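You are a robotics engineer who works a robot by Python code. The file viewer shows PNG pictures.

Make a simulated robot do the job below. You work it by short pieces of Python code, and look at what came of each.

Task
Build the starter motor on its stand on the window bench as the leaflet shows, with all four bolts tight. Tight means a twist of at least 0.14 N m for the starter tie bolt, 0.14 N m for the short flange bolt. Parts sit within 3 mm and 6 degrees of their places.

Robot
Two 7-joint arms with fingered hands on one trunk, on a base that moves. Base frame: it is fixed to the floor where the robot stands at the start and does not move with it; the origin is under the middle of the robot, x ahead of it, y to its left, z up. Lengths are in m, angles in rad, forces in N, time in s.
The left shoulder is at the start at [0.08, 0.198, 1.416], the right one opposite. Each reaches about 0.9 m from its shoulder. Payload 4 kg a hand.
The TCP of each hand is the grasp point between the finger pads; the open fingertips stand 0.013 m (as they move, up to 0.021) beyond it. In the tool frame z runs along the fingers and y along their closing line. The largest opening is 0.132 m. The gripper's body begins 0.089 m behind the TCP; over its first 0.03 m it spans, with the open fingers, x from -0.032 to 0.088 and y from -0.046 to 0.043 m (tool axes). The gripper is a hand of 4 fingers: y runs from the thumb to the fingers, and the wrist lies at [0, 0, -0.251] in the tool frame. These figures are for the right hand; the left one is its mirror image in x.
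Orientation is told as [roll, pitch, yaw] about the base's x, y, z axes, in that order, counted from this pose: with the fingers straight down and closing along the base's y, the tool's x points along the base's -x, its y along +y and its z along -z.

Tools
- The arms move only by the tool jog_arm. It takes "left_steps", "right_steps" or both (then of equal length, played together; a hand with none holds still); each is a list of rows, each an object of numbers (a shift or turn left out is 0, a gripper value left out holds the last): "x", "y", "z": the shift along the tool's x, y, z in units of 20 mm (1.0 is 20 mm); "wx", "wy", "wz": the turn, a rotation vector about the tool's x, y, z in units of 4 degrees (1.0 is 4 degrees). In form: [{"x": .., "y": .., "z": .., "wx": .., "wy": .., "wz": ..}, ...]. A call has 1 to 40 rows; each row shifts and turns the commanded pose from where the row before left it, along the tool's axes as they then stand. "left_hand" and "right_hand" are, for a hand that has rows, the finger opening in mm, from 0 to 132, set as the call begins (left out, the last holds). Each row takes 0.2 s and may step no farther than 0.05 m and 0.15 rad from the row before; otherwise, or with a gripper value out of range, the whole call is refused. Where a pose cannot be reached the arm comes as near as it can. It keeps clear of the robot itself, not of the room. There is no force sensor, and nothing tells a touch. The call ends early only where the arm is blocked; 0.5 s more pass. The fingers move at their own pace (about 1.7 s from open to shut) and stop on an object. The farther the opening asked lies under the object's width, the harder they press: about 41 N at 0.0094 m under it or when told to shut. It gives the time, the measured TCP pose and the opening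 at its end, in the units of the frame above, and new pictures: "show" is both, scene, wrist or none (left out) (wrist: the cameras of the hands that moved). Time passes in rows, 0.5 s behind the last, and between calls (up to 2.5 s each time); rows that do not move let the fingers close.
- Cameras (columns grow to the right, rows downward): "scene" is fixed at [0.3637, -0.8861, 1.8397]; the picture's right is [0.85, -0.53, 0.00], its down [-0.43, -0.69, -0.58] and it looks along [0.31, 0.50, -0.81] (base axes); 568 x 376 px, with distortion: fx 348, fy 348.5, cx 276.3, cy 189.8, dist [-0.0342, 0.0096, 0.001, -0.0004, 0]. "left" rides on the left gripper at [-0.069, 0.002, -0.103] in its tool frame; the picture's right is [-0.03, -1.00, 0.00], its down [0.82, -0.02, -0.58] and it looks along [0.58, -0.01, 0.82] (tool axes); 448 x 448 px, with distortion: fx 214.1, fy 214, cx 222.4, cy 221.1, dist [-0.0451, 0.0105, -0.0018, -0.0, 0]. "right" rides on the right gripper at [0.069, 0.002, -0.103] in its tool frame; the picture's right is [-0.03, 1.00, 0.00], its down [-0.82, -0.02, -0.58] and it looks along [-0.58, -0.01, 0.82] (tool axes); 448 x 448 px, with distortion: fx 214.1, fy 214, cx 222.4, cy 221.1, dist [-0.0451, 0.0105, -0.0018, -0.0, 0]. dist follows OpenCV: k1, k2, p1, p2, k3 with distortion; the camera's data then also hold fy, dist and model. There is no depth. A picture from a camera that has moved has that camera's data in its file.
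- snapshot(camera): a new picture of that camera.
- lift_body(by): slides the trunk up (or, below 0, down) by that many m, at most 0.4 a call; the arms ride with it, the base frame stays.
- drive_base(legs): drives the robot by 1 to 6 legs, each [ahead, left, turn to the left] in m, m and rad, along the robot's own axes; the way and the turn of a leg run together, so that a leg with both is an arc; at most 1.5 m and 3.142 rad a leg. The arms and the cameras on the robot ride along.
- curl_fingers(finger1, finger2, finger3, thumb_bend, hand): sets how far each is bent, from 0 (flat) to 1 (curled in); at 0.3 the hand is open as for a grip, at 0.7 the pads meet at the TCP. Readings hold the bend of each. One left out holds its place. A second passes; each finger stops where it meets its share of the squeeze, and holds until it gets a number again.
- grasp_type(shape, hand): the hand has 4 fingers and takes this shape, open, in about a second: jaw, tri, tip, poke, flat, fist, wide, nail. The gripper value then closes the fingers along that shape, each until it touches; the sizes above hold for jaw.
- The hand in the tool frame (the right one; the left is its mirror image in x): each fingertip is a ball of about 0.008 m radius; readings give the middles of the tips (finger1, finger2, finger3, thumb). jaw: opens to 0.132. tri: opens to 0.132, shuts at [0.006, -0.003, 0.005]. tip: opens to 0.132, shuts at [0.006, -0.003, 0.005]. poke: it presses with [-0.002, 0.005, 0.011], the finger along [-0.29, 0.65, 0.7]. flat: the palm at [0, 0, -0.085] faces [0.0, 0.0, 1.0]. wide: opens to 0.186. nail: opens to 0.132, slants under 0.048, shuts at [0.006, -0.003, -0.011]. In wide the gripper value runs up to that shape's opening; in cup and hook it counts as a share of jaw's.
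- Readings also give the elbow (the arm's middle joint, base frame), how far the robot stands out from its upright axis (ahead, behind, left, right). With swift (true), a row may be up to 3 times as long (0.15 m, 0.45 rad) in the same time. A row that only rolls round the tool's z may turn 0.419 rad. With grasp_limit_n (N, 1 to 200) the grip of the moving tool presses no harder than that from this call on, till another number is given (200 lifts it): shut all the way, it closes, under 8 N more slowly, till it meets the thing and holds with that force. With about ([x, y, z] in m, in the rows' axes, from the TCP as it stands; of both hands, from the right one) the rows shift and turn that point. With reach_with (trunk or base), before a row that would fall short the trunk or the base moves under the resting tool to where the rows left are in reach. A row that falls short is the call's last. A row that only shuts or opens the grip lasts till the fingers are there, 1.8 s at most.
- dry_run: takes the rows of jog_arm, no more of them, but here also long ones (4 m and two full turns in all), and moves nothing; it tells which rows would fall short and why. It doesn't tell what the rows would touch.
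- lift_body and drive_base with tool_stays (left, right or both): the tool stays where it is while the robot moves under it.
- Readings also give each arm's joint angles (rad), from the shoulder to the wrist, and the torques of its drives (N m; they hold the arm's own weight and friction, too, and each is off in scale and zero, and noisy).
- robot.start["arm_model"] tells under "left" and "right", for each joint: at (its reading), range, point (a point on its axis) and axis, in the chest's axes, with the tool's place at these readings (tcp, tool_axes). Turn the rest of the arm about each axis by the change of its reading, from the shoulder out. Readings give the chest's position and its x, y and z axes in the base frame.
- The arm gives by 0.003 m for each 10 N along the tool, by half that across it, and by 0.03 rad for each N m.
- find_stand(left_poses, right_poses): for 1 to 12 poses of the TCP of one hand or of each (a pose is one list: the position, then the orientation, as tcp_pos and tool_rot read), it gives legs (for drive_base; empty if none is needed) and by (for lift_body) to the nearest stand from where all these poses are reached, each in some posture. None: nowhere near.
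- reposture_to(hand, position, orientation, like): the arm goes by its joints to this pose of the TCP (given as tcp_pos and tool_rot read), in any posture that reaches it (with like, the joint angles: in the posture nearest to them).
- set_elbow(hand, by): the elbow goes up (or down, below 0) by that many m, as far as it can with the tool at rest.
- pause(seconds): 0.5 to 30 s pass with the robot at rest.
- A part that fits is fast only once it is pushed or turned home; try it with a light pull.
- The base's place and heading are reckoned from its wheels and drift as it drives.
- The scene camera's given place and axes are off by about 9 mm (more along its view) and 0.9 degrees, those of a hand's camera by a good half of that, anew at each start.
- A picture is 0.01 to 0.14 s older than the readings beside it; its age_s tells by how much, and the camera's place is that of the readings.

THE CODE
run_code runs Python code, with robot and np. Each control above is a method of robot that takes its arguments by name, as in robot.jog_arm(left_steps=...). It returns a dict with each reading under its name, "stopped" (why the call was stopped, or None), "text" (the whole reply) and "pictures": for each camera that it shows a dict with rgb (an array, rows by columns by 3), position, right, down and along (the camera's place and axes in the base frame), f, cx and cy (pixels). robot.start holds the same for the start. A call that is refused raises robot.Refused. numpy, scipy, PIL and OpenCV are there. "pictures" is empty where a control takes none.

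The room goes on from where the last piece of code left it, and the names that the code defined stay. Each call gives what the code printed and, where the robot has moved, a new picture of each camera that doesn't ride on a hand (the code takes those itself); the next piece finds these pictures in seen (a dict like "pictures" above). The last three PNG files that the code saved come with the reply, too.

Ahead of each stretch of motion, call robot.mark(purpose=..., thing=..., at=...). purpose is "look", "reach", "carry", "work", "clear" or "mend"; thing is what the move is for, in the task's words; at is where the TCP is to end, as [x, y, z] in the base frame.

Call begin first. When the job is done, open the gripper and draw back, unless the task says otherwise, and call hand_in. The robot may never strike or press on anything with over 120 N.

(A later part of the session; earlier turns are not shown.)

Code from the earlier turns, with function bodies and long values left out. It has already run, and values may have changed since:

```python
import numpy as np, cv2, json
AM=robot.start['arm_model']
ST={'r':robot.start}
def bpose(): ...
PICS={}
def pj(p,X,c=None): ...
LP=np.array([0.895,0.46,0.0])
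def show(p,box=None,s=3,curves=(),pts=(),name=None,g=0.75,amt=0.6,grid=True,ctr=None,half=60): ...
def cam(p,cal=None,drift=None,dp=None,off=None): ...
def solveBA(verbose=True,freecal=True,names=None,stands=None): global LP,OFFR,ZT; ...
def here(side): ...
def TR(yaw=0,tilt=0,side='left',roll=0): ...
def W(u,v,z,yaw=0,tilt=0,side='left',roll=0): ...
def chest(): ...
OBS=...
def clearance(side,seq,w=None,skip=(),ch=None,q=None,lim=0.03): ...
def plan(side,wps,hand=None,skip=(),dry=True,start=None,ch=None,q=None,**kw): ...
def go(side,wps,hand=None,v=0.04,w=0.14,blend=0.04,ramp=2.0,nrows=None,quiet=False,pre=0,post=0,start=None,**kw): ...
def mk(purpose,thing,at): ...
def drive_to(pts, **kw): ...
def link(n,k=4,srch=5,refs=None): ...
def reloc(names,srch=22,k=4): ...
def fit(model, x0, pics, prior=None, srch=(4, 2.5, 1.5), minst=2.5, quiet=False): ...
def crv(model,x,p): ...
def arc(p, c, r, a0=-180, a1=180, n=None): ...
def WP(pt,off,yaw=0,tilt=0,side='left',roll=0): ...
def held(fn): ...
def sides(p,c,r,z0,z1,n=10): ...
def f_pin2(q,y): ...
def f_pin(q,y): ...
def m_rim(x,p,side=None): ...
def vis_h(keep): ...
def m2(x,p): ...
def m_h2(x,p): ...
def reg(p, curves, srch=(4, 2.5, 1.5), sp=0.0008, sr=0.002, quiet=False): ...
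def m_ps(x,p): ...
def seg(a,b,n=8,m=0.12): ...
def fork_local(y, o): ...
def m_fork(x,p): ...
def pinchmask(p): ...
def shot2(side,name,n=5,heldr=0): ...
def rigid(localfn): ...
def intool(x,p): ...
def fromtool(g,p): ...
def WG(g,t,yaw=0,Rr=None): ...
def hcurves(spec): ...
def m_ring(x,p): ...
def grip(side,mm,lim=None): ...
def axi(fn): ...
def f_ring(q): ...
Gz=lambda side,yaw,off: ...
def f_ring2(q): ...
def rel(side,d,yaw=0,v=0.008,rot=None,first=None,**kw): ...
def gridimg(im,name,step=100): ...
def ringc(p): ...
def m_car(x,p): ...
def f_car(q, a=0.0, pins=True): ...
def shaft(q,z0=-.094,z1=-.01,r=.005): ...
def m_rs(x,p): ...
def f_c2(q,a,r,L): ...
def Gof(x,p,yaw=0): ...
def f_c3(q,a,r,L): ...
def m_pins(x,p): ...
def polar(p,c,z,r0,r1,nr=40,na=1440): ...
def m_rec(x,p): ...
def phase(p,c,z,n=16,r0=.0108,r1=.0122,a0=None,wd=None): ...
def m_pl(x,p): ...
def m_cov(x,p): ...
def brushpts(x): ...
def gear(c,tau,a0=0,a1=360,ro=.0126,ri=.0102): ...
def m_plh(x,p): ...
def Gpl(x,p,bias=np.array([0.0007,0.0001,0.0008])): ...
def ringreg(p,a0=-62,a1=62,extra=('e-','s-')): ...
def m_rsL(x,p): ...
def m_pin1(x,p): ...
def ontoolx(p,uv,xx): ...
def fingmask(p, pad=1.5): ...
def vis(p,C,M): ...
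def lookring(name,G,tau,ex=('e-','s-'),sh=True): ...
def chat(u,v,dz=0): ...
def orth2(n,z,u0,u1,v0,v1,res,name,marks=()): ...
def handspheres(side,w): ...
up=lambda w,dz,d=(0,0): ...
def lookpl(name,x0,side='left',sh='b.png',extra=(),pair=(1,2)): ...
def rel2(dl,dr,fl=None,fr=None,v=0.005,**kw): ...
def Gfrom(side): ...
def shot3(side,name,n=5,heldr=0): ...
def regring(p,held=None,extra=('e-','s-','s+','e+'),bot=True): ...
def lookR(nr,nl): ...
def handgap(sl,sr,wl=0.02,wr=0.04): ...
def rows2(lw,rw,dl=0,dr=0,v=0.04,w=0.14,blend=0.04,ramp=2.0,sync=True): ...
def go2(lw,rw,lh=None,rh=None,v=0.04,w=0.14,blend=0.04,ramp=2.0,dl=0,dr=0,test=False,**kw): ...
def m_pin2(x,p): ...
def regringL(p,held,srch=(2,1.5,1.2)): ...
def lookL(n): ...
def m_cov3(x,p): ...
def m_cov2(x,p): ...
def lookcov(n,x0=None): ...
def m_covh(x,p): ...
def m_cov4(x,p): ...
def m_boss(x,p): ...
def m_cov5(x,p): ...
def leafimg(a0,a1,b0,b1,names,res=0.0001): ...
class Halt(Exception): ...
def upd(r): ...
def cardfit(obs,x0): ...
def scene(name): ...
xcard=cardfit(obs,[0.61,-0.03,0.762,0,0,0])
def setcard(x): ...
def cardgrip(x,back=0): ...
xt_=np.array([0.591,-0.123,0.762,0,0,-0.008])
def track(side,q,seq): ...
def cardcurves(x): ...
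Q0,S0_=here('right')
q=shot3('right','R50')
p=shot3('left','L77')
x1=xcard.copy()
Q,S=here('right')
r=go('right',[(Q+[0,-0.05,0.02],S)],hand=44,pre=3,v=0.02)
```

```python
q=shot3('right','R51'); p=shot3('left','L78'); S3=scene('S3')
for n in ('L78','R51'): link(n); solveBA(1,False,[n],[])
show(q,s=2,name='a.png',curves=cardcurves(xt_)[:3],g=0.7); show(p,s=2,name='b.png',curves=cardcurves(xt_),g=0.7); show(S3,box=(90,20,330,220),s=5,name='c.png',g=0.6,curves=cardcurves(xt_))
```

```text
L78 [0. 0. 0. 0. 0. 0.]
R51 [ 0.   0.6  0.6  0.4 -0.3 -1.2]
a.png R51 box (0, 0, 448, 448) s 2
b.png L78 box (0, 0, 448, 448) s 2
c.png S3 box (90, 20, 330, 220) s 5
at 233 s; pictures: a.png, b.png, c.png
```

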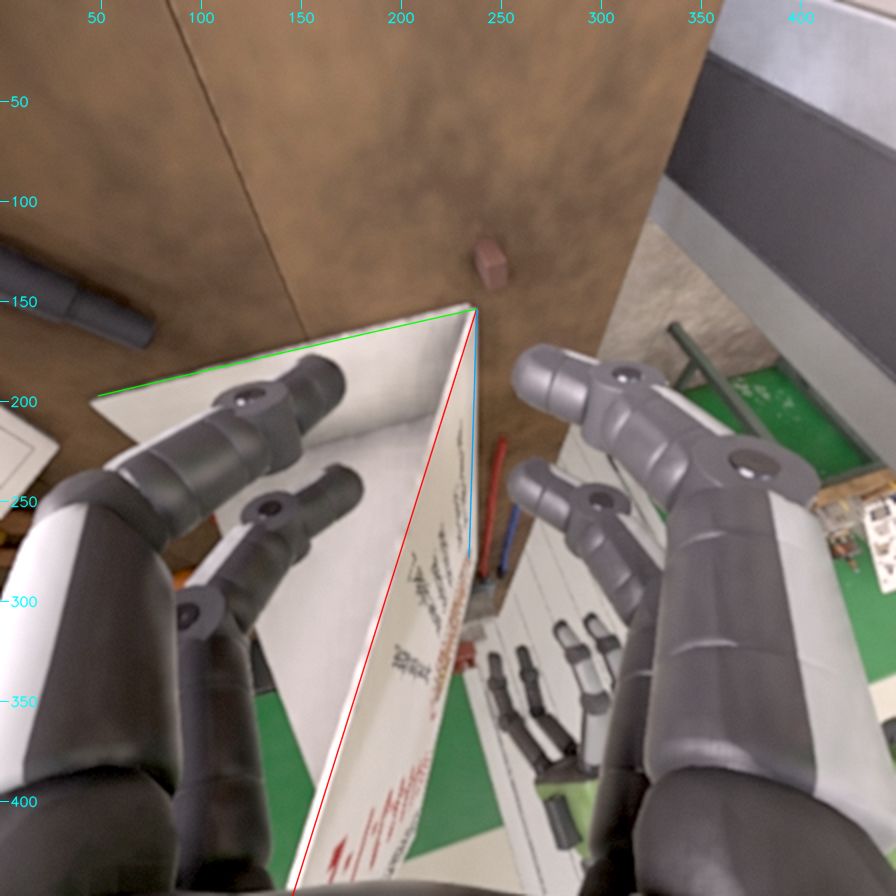

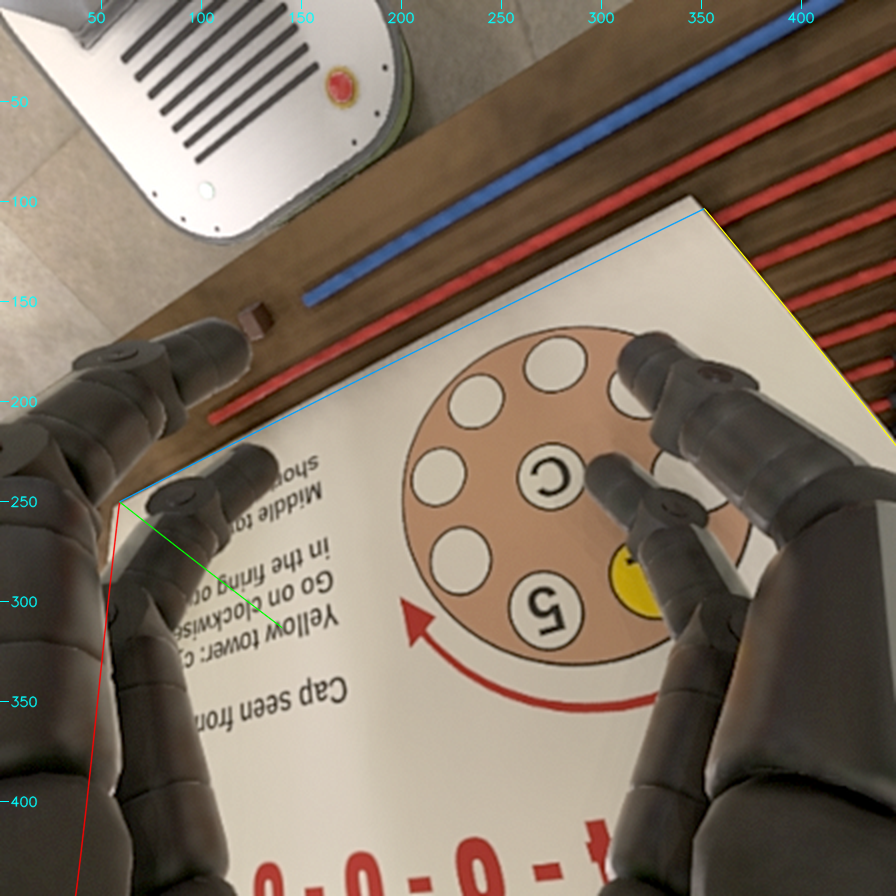

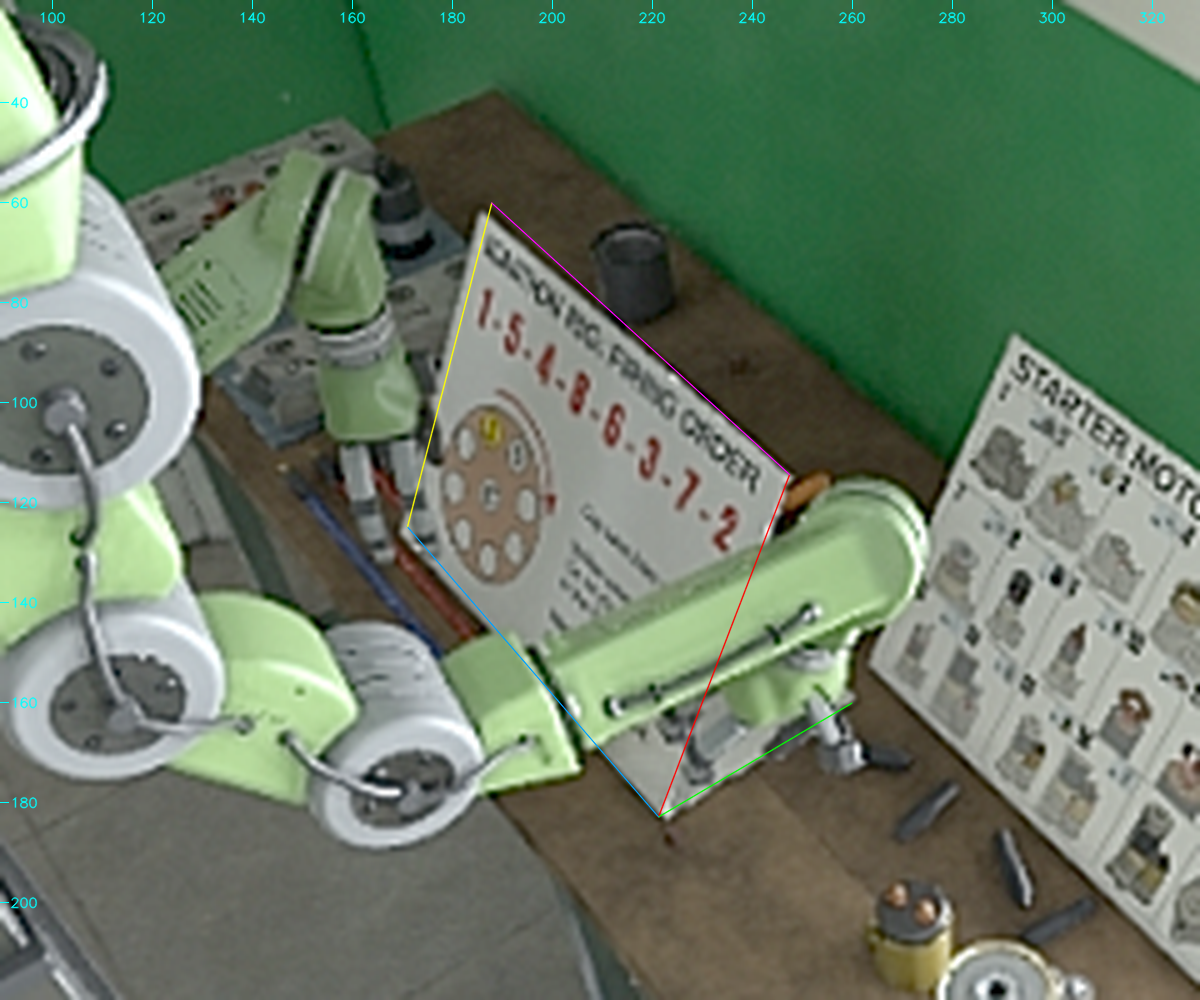

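```python
import inspect, time
setcard([0.592,-0.126,0.762,0,0,0.017])
print(OBS['card'])
r=ST['r']
print({k:v for k,v in r.items() if k not in ('pictures','text')})
print(bpose(), chest())
for s in ('left','right'):
    print(s, here(s))
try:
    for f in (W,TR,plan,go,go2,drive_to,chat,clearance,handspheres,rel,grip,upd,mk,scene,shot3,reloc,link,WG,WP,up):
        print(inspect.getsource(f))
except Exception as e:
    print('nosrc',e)
```

```text
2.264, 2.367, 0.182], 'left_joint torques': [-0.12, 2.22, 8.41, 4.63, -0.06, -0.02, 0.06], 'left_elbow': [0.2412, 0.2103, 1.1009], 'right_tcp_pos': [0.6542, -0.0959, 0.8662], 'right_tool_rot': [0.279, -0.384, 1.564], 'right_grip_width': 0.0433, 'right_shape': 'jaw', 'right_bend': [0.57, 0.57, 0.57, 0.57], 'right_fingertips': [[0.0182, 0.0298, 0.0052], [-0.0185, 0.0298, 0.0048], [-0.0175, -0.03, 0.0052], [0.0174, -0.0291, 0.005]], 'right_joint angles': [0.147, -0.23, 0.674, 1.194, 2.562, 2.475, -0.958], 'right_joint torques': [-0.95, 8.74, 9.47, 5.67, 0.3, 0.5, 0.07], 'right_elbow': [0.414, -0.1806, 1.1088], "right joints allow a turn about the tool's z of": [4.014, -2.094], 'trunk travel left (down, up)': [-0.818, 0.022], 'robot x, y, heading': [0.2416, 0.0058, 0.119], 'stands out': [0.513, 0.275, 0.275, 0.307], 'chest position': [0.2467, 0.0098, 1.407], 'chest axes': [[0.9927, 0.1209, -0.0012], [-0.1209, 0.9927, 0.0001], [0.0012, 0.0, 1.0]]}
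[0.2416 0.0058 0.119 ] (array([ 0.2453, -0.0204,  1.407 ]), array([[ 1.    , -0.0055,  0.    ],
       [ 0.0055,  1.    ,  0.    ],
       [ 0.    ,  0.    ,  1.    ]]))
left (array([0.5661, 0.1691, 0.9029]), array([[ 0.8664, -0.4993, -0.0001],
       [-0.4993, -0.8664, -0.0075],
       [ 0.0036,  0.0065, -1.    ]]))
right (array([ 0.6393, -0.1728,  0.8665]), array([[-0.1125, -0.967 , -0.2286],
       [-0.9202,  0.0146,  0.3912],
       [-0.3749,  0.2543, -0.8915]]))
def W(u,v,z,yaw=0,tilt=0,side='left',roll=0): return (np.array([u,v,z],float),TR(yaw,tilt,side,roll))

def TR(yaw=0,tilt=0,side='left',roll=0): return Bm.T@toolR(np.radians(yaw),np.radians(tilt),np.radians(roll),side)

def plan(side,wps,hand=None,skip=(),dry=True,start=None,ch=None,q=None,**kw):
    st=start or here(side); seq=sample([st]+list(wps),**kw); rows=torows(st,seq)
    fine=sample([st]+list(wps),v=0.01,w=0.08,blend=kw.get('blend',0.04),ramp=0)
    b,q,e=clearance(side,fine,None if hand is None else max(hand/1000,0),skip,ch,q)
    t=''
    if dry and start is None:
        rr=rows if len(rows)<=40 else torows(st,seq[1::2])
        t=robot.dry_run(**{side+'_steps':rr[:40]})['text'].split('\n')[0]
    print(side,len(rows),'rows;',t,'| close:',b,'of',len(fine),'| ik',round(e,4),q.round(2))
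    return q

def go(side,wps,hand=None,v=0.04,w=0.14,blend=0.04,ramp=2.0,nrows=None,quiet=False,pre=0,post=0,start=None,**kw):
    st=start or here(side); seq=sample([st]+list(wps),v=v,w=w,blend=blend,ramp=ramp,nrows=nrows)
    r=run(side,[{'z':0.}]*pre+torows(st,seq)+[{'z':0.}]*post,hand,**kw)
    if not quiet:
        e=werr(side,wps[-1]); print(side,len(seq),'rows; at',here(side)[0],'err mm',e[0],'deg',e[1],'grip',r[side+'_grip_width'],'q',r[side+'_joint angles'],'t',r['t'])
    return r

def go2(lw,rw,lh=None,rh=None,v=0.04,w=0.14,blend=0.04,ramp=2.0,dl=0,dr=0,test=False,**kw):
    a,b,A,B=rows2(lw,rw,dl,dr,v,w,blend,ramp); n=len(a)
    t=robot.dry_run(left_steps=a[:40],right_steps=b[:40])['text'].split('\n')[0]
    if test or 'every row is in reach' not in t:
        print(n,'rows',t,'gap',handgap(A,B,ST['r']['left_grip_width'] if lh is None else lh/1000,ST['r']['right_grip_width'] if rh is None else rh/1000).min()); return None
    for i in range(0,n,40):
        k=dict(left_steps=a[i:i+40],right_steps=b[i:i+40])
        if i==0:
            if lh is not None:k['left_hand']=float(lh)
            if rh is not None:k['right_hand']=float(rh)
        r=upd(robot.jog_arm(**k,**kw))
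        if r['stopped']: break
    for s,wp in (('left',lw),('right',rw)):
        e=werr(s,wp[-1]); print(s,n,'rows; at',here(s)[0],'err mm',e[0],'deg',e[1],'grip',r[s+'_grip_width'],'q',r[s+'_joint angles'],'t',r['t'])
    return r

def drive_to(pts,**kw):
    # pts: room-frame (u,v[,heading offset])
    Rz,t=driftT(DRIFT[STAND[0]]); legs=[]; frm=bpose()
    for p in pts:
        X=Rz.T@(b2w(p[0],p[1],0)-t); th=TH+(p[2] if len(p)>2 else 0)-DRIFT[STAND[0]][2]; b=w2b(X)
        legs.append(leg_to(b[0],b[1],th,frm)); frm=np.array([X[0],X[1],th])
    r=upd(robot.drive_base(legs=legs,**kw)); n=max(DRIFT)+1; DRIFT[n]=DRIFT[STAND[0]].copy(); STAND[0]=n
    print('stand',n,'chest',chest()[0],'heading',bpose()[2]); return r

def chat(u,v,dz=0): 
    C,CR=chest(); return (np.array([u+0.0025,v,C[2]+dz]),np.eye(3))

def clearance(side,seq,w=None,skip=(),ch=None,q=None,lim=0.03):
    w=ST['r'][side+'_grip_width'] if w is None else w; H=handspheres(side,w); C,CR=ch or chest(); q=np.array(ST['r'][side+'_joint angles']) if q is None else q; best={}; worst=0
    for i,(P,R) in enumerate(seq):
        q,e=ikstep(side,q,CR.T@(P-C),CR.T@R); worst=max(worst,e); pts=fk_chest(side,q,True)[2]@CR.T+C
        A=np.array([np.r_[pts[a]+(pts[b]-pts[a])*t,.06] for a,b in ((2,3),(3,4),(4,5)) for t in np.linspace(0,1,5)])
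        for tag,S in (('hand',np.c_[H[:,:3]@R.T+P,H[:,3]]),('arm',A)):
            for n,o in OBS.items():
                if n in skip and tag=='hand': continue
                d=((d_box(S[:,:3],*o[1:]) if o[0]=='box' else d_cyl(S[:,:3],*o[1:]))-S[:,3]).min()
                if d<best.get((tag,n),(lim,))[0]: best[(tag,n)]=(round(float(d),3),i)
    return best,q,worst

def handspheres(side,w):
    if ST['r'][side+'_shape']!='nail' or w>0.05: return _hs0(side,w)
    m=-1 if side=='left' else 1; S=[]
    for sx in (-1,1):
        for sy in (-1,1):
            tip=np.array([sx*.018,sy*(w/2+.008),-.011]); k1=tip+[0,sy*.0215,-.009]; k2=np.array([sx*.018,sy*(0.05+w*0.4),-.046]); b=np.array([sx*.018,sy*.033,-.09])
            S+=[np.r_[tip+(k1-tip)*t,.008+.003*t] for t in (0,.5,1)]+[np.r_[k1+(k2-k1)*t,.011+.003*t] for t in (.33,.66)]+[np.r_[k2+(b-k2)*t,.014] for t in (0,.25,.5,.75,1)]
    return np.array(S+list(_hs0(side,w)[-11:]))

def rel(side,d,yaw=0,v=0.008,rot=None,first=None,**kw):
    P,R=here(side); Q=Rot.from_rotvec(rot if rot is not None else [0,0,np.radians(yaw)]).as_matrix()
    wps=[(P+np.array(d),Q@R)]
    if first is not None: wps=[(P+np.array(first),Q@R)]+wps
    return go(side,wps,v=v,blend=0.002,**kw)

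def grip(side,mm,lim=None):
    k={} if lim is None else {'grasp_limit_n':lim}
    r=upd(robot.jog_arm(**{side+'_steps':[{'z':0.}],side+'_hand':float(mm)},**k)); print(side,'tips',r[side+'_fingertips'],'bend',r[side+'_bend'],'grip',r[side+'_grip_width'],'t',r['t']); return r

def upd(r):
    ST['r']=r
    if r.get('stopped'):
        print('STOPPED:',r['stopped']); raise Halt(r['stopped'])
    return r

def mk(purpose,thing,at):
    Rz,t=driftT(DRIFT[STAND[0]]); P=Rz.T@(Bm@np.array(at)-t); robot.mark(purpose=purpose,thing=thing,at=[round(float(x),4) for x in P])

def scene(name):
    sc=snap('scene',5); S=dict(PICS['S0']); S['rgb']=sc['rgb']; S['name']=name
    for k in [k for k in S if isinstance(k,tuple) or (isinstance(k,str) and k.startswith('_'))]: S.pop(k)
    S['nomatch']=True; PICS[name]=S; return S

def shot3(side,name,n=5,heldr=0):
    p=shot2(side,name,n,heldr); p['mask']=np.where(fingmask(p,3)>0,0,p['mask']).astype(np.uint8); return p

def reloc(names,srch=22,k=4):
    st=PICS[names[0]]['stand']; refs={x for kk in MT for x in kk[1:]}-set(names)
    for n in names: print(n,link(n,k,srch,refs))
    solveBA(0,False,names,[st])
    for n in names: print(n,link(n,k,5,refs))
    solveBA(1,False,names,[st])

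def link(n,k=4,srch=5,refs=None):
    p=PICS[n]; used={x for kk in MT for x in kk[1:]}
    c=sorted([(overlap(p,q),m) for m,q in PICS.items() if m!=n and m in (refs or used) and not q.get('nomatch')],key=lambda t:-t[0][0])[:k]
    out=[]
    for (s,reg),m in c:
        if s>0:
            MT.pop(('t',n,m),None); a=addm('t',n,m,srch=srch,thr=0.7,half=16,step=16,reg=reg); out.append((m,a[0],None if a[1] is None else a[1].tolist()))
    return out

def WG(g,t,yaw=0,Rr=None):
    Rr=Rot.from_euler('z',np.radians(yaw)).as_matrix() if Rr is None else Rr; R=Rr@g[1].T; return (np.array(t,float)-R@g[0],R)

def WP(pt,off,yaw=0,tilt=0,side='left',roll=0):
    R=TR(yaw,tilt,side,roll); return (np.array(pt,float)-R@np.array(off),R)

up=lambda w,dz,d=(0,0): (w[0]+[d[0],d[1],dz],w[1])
at 233 s; pictures: none, as the robot has not moved
```

```python
S=scene('S4')
from PIL import Image
Image.fromarray(S['rgb'].astype(np.uint8)).resize((1136,752),Image.BICUBIC).save('a.png')
im=leafimg(0,0.424,0,0.3,['A1','A2','A3'],0.00025)
print(type(im), getattr(im,'shape',None))
```

```text
<class 'numpy.ndarray'> (1696, 1200, 3)
at 233 s; pictures: a.png
```

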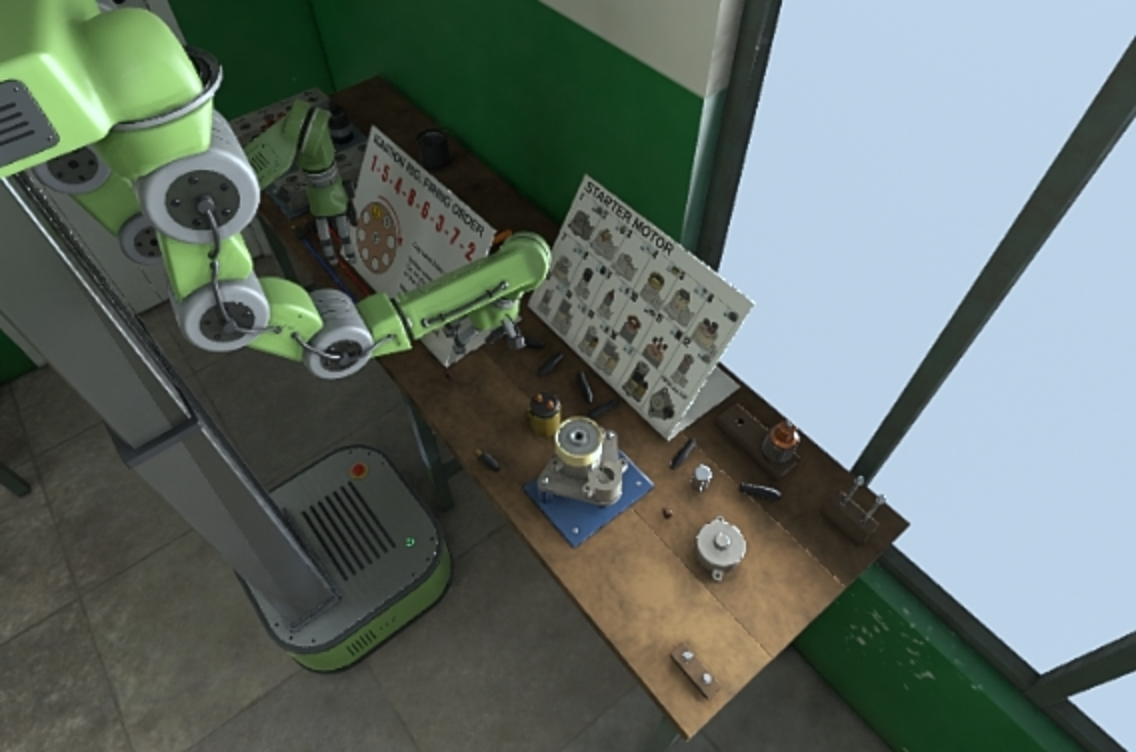

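```python
print(LP, [ (n,PICS[n]['stand']) for n in PICS][:12])
im=leafimg(-0.2,0.2,-0.25,0.25,['A1','A2','A3'],0.0004)
Image.fromarray(im).save('a.png')
```

```text
[ 0.8829  0.5233 -0.0064] [('L1', 1), ('R1', 1), ('A1', 1), ('A2', 1), ('A3', 1), ('L2', 1), ('R2', 1), ('R0', 0), ('L0', 0), ('S0', 1), ('L3', 2), ('R3', 2)]
at 233 s; pictures: a.png
```

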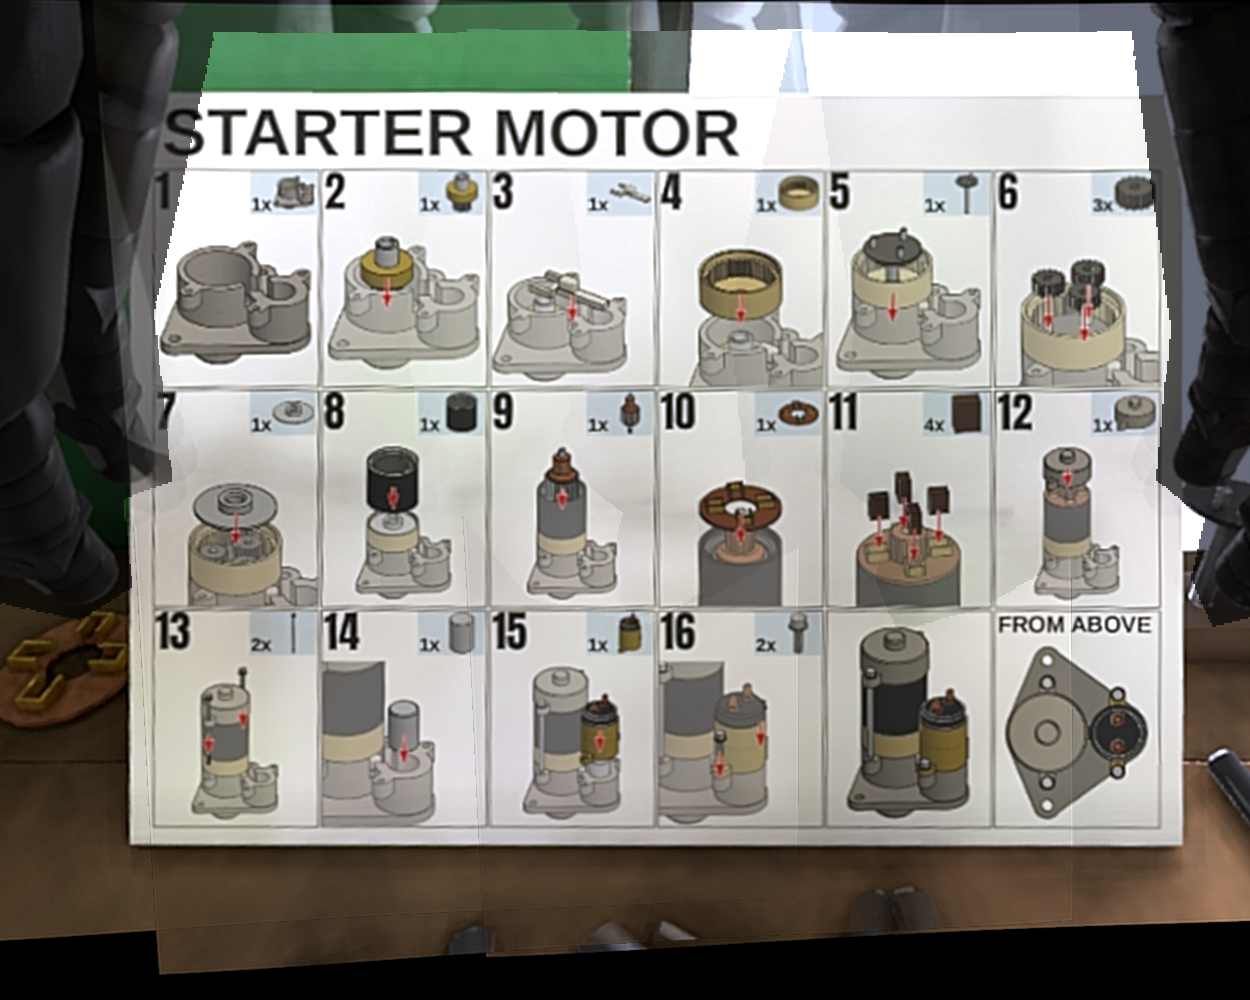

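```python
def pan(i,j,res=0.00012):
    # row i (0..2), col j (0..5)
    x0=153+j*168; y0=170+i*219
    b1=0.25-x0*0.0004; b0=b1-168*0.0004; a1=0.2-y0*0.0004; a0=a1-219*0.0004
    return leafimg(a0,a1,b0,b1,['A1','A2','A3'],res)
ims=[pan(1,j,0.00014) for j in (1,2,3)]
h=min(i.shape[0] for i in ims); Image.fromarray(np.hstack([i[:h] for i in ims])).save('a.png')
ims=[pan(1,4,0.00014),pan(1,5,0.00014),pan(2,0,0.00014)]
h=min(i.shape[0] for i in ims); Image.fromarray(np.hstack([i[:h] for i in ims])).save('b.png')
# which pictures see the yoke
Y=np.array([0.941,0.445,0.81])
for n,p in PICS.items():
    try:
        c=cam(p); uv=pj(p,Y)[0]; d=Y-c[0]
        H,W_=p['rgb'].shape[:2]
        if 5<uv[0]<W_-5 and 5<uv[1]<H-5 and (d@c[1][:,2] if True else 1)>0: print(n,uv.round(),np.linalg.norm(d).round(2),c[0].round(2))
    except Exception as e: print(n,e)
```

```text
R2 [320. 411.] 1.43 [ 0.64 -0.93  1.09]
S0 [217.  71.] 1.84 [ 0.26 -0.92  1.84]
L3 [433. 322.] 0.73 [ 0.49 -0.07  1.06]
R3 [297. 406.] 1.31 [ 0.59 -0.79  1.08]
L5 [163. 345.] 0.5 [0.51 0.28 1.01]
L6 [163. 345.] 0.5 [0.51 0.27 1.01]
L7 [ 42. 356.] 0.44 [0.55 0.31 0.94]
L8 [ 43. 356.] 0.44 [0.55 0.31 0.94]
L9 [ 27. 380.] 0.43 [0.55 0.31 0.91]
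L10 [ 49. 344.] 0.45 [0.54 0.31 0.96]
L11 [214. 408.] 0.45 [0.51 0.35 0.91]
L12 [218. 413.] 0.48 [0.49 0.32 0.91]
L13 [217. 413.] 0.48 [0.49 0.32 0.91]
L14 [230. 386.] 0.5 [0.48 0.31 0.95]
R4 [297. 407.] 1.31 [ 0.59 -0.78  1.09]
R5 [297. 407.] 1.31 [ 0.59 -0.78  1.09]
R6 [297. 407.] 1.31 [ 0.59 -0.78  1.09]
R7 [297. 407.] 1.31 [ 0.59 -0.78  1.09]
R8 [297. 407.] 1.31 [ 0.59 -0.78  1.09]
R15 [228. 433.] 1.11 [ 0.93 -0.65  0.98]
R16 [228. 443.] 1.11 [ 0.93 -0.66  0.96]
R18 [227. 430.] 1.12 [ 0.93 -0.65  1.  ]
R24 [231. 422.] 1.18 [ 0.64 -0.68  1.03]
R25 [231. 422.] 1.19 [ 0.64 -0.68  1.03]
R26 [231. 422.] 1.18 [ 0.64 -0.68  1.03]
R27 [231. 422.] 1.19 [ 0.64 -0.68  1.03]
R28 [231. 422.] 1.19 [ 0.64 -0.68  1.03]
R29 [419. 340.] 0.69 [0.45 0.02 1.03]
R32 [435. 438.] 0.56 [0.45 0.19 0.87]
R33 [290. 420.] 1.16 [ 0.49 -0.61  1.03]
R34 [311. 425.] 1.08 [ 0.58 -0.56  1.  ]
R35 [312. 430.] 1.08 [ 0.58 -0.56  0.98]
R36 [312. 430.] 1.08 [ 0.58 -0.56  0.98]
R37 [313. 430.] 1.08 [ 0.58 -0.56  0.98]
R38 [313. 430.] 1.08 [ 0.58 -0.56  0.98]
R39 [313. 430.] 1.08 [ 0.58 -0.56  0.98]
R40 [224. 424.] 1.2 [ 0.6  -0.68  1.02]
R41 [224. 424.] 1.2 [ 0.6  -0.68  1.02]
R42 [224. 424.] 1.2 [ 0.6  -0.68  1.02]
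R43 [224. 424.] 1.2 [ 0.6  -0.68  1.02]
R44 [224. 424.] 1.2 [ 0.6  -0.68  1.02]
R45 [224. 424.] 1.2 [ 0.6  -0.68  1.02]
R46 [190. 396.] 0.87 [ 0.56 -0.3   1.02]
S1 [217.  71.] 1.84 [ 0.26 -0.92  1.84]
R47 [199. 400.] 0.91 [ 0.57 -0.35  1.02]
S2 [217.  71.] 1.84 [ 0.26 -0.92  1.84]
R48 [124. 333.] 0.69 [ 0.67 -0.18  0.93]
R49 [114. 333.] 0.64 [ 0.67 -0.13  0.93]
R50 [112. 337.] 0.69 [ 0.65 -0.16  0.93]
R51 [130. 338.] 0.79 [ 0.65 -0.27  0.93]
S3 [217.  71.] 1.84 [ 0.26 -0.92  1.84]
S4 [217.  71.] 1.84 [ 0.26 -0.92  1.84]
at 233 s; pictures: a.png, b.png
```

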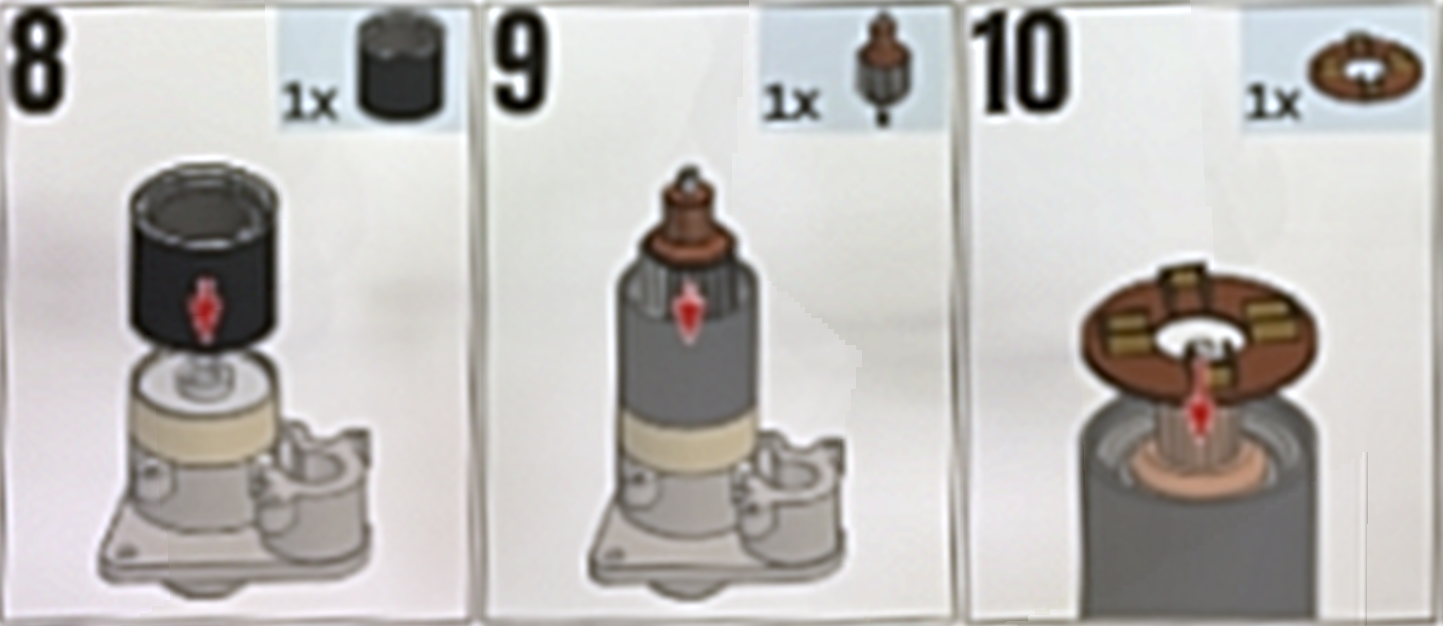

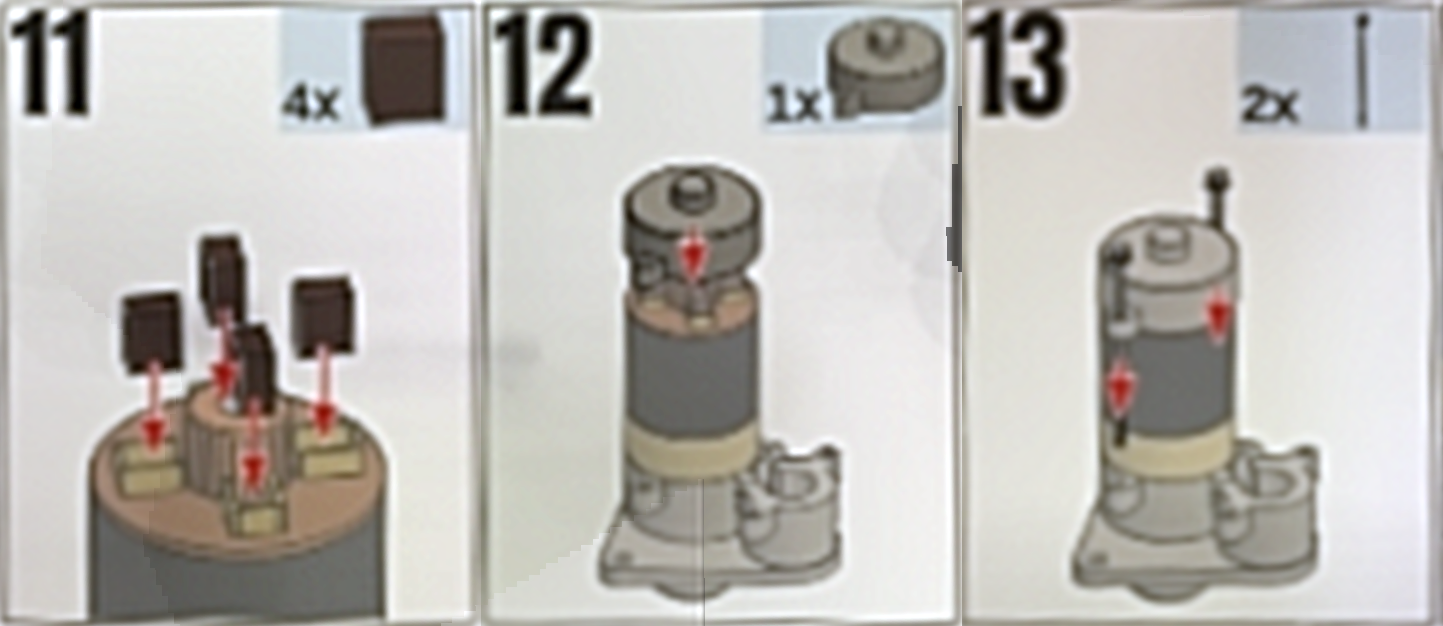

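```python
show(PICS['L5'],s=2.5,name='a.png',pts=[Y,[0.955,0.288,0.77]])
ims=[show(PICS[n],ctr=Y,half=40,s=8) for n in ('L5','L14','L11')]
Image.fromarray(np.hstack(ims)).save('b.png')
show(PICS['L14'],s=2.5,name='c.png',pts=[Y,[0.955,0.288,0.77]])
```

```text
a.png L5 box (0, 0, 448, 448) s 2.5
c.png L14 box (0, 0, 448, 448) s 2.5
at 233 s; pictures: a.png, b.png, c.png
```

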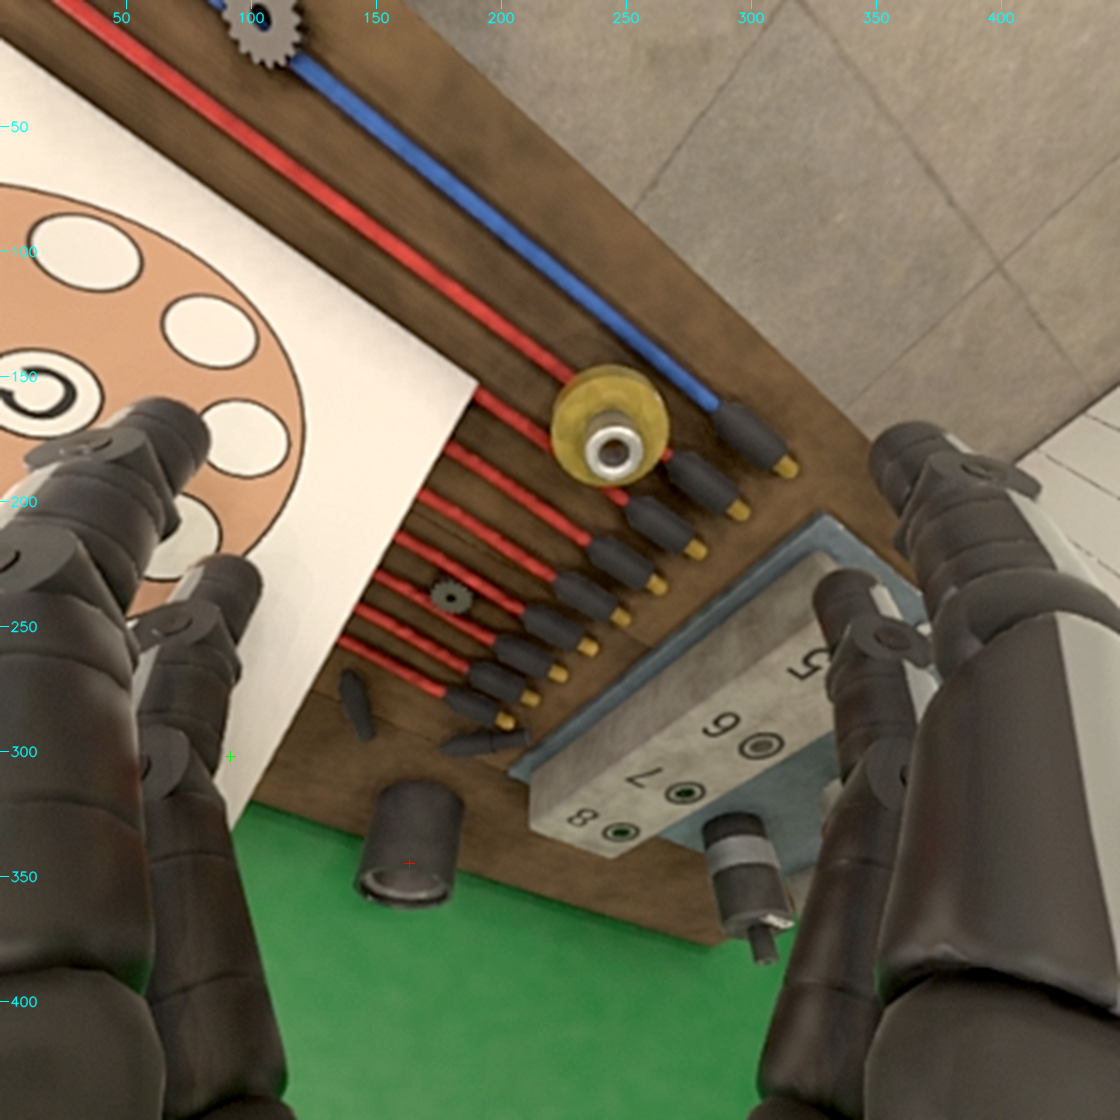

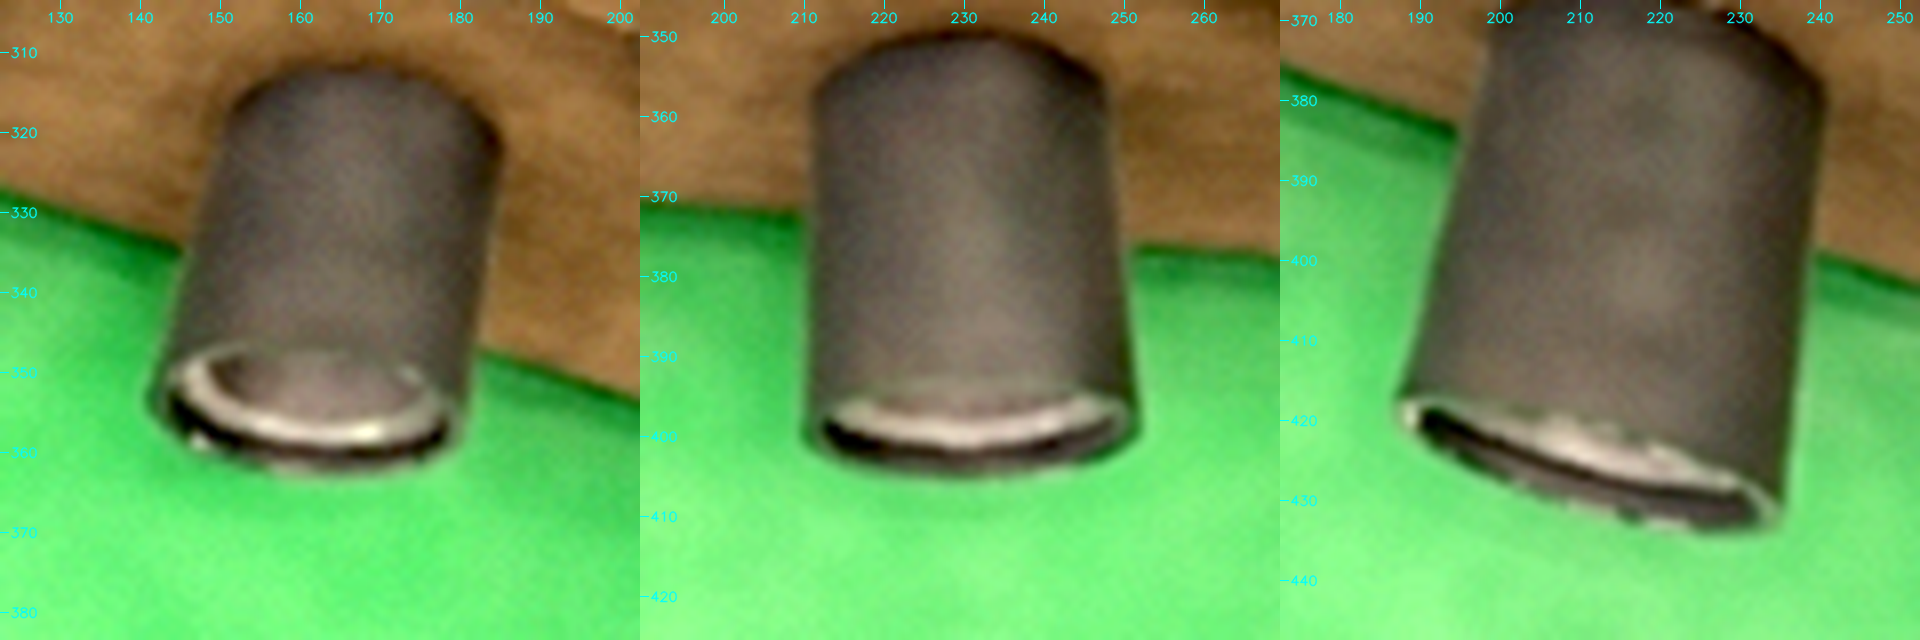

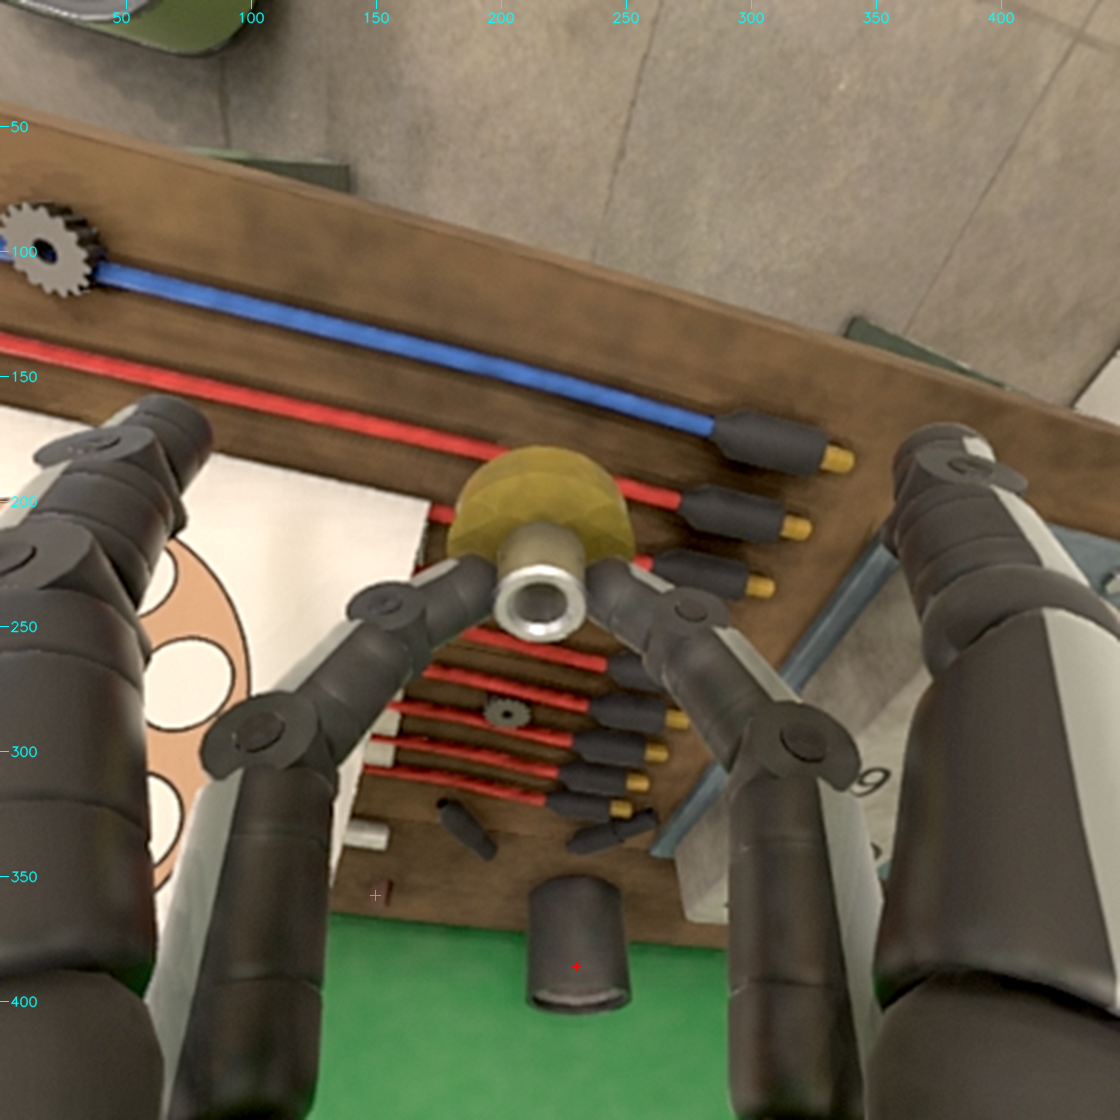

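```python
def m_yk(x,p):
    c=[x[0],x[1]]; r=x[2]; zt=x[3]
    return sides(p,c,r,0.770,zt-0.006,12)+[arc(p,[*c,0.7605],r,-60,60),arc(p,[*c,zt],r,115,245)]
xY=fit(m_yk,[0.941,0.445,0.038,0.842],[PICS[n] for n in ('L5','L7','L10','L14','L11')])
ims=[show(PICS[n],ctr=Y,half=40,s=8,curves=crv(m_yk,xY,PICS[n])) for n in ('L5','L14','L7')]
Image.fromarray(np.hstack(ims)).save('b.png')
seen_st={}
for n,p in PICS.items():
    if 'chest' in p or 'r' in p: pass
print([k for k in PICS['L78'] if isinstance(k,str)])
print(AM['left']['point'][1],AM['left']['range'])
```

```text
fit [941.2 445.2  37.5 840.3] +- [0.72 0.27 0.21 0.38] rms px 0.35 n 193
['position', 'right', 'down', 'along', 'f', 'cx', 'cy', 'fy', 'dist', 'model', 'age_s', 'rgb', 'P', 'R', 'side', 'base', 'q', 'tips', 'stand', 'dp', 'shape', 'grip', 't', 'name', 'Pf', 'Rf', 'mask']
[0.0792, 0.1977, 0.0002] [[-1.8675, 1.8675], [-1.15192, 2.16421], [-0.45379, 1.65806], [0.03491, 2.56563], [-2.86234, 2.86234], [-2.86234, 2.86234], [-3.00197, 3.00197]]
at 233 s; pictures: b.png
```

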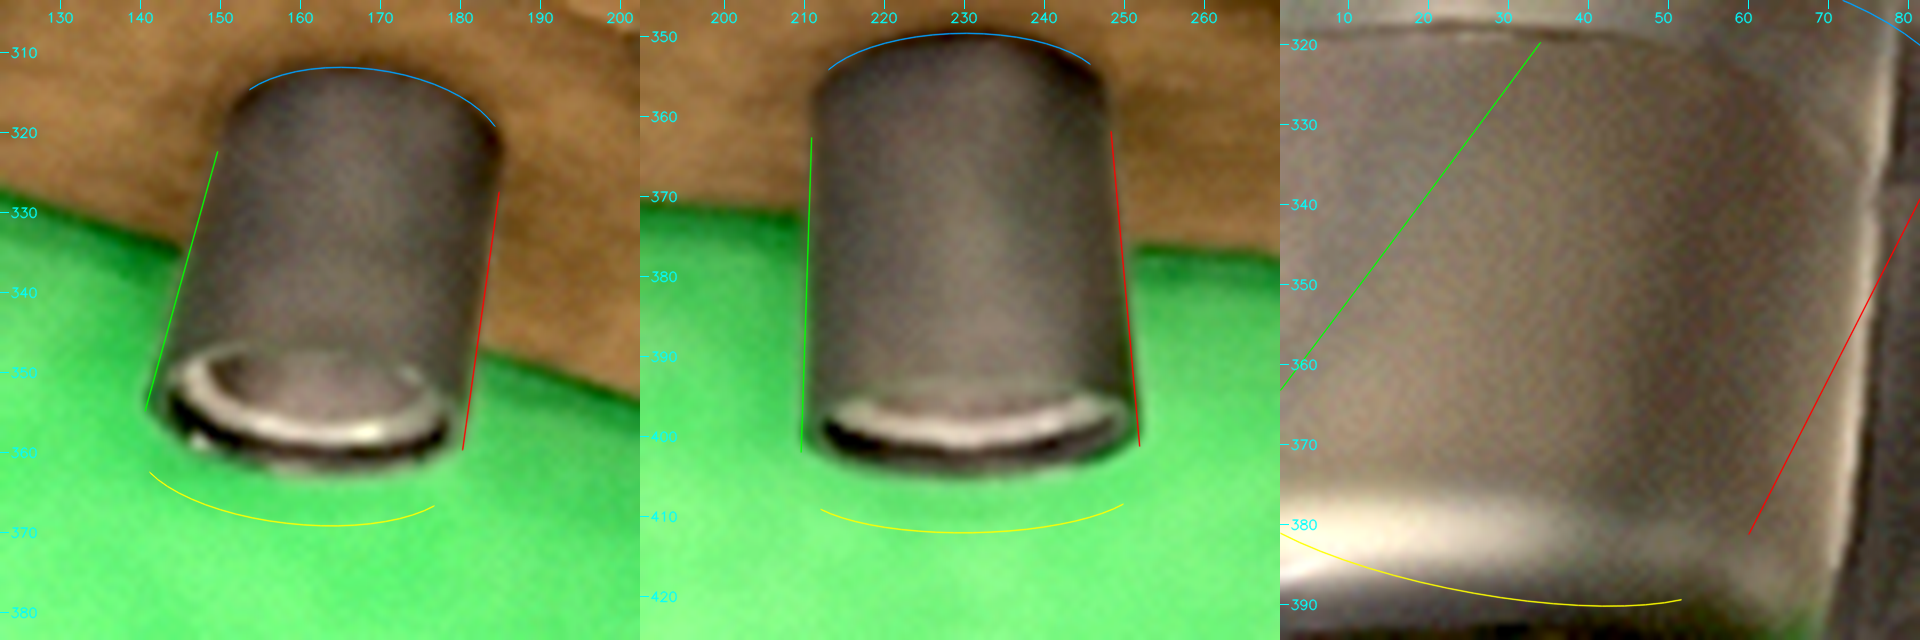

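```python
xY=fit(m_yk,[0.941,0.445,0.038,0.829],[PICS[n] for n in ('L5','L14','L11')])
ims=[show(PICS[n],ctr=Y,half=40,s=8,curves=crv(m_yk,xY,PICS[n])) for n in ('L5','L14','L11')]
Image.fromarray(np.hstack(ims)).save('b.png')
OBS['yoke']=('cyl',xY[0],xY[1],0.039,xY[3])
OBS['rig']=('box',np.array([0.72,0.66,0.79]),np.eye(3),np.array([0.20,0.19,0.05]))
hl=here('left'); hr=here('right')
lw=[W(0.585,0.14,0.975,yaw=-8)]
rw=[(hr[0]+[-0.005,-0.035,0.07],hr[1]),W(0.62,-0.33,1.07,yaw=83,tilt=10,side='right',roll=5)]
ql=plan('left',lw,hand=104); qr=plan('right',rw,hand=44)
for b in ((0.35,0.37,0),(0.36,0.36,0),(0.36,0.36,-0.04)):
    ch=chat(*b); st=(lw[-1][0]+ch[0]-chest()[0],lw[-1][1])
    print(b,st[0]); 
    for yw in (0,-15,15):
        plan('left',[W(0.905,0.452,0.93,yaw=yw),W(xY[0],xY[1],0.87,yaw=yw),W(xY[0],xY[1],0.812,yaw=yw)],hand=104,start=st,ch=ch,q=ql,skip=('yoke',))
```

```text
fit [939.4 444.6  37.2 830.8] +- [0.76 0.28 0.22 0.29] rms px 0.41 n 194
left 5 rows; every row is in reach | close: {} of 9 | ik 0.0003 [-0.15 -0.65  0.91  1.78  1.92  2.78  0.35]
right 9 rows; right hand would fall short: row 7, 8, 9 (row 7: joint 3, 6 at its end (1 is at the shoulder); short by 0.023 m and 0.035 rad; no clear posture reaches the last pose from here; it does with the base -0.071 m ahead and 0.071 to the left; it does with the tool turned by [0.0, -0.524, -0.087] rad about the base axes; with reach_with the robot looks for a place from which the rows are in reach) | close: {('hand', 'card'): (0.027, 0)} of 26 | ik 0.0259 [ 0.48 -0.73  1.64  1.09  2.01  2.86 -1.57]
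(0.35, 0.37, 0) [0.6922 0.5304 0.975 ]
left 11 rows;  | close: {('hand', 'rig'): (-0.009, 35)} of 36 | ik 0.0003 [-0.24  0.67 -0.06  0.76  2.65  1.64  1.32]
left 11 rows;  | close: {('hand', 'rig'): (0.008, 35)} of 36 | ik 0.0003 [-0.24  0.66 -0.02  0.74  2.65  1.64  1.06]
left 11 rows;  | close: {('hand', 'rig'): (-0.023, 35)} of 36 | ik 0.0003 [-0.24  0.68 -0.09  0.78  2.65  1.64  1.58]
(0.36, 0.36, 0) [0.7022 0.5204 0.975 ]
left 11 rows;  | close: {('hand', 'rig'): (-0.009, 34)} of 35 | ik 0.0003 [-0.22  0.59 -0.01  0.85  2.62  1.7   1.28]
left 11 rows;  | close: {('hand', 'rig'): (0.008, 34)} of 35 | ik 0.0003 [-0.22  0.57  0.02  0.82  2.63  1.7   1.02]
left 11 rows;  | close: {('hand', 'rig'): (-0.023, 34)} of 35 | ik 0.0003 [-0.22  0.6  -0.05  0.87  2.62  1.71  1.54]
(0.36, 0.36, -0.04) [0.7022 0.5204 0.935 ]
left 11 rows;  | close: {('hand', 'rig'): (-0.009, 33)} of 34 | ik 0.0003 [-0.22  0.51  0.07  0.98  2.53  1.9   1.18]
left 11 rows;  | close: {('hand', 'rig'): (0.008, 33)} of 34 | ik 0.0003 [-0.22  0.49  0.12  0.95  2.53  1.9   0.92]
left 11 rows;  | close: {('hand', 'rig'): (-0.023, 33)} of 34 | ik 0.0003 [-0.22  0.54  0.02  1.02  2.53  1.91  1.44]
at 233 s; pictures: scene, b.png
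```

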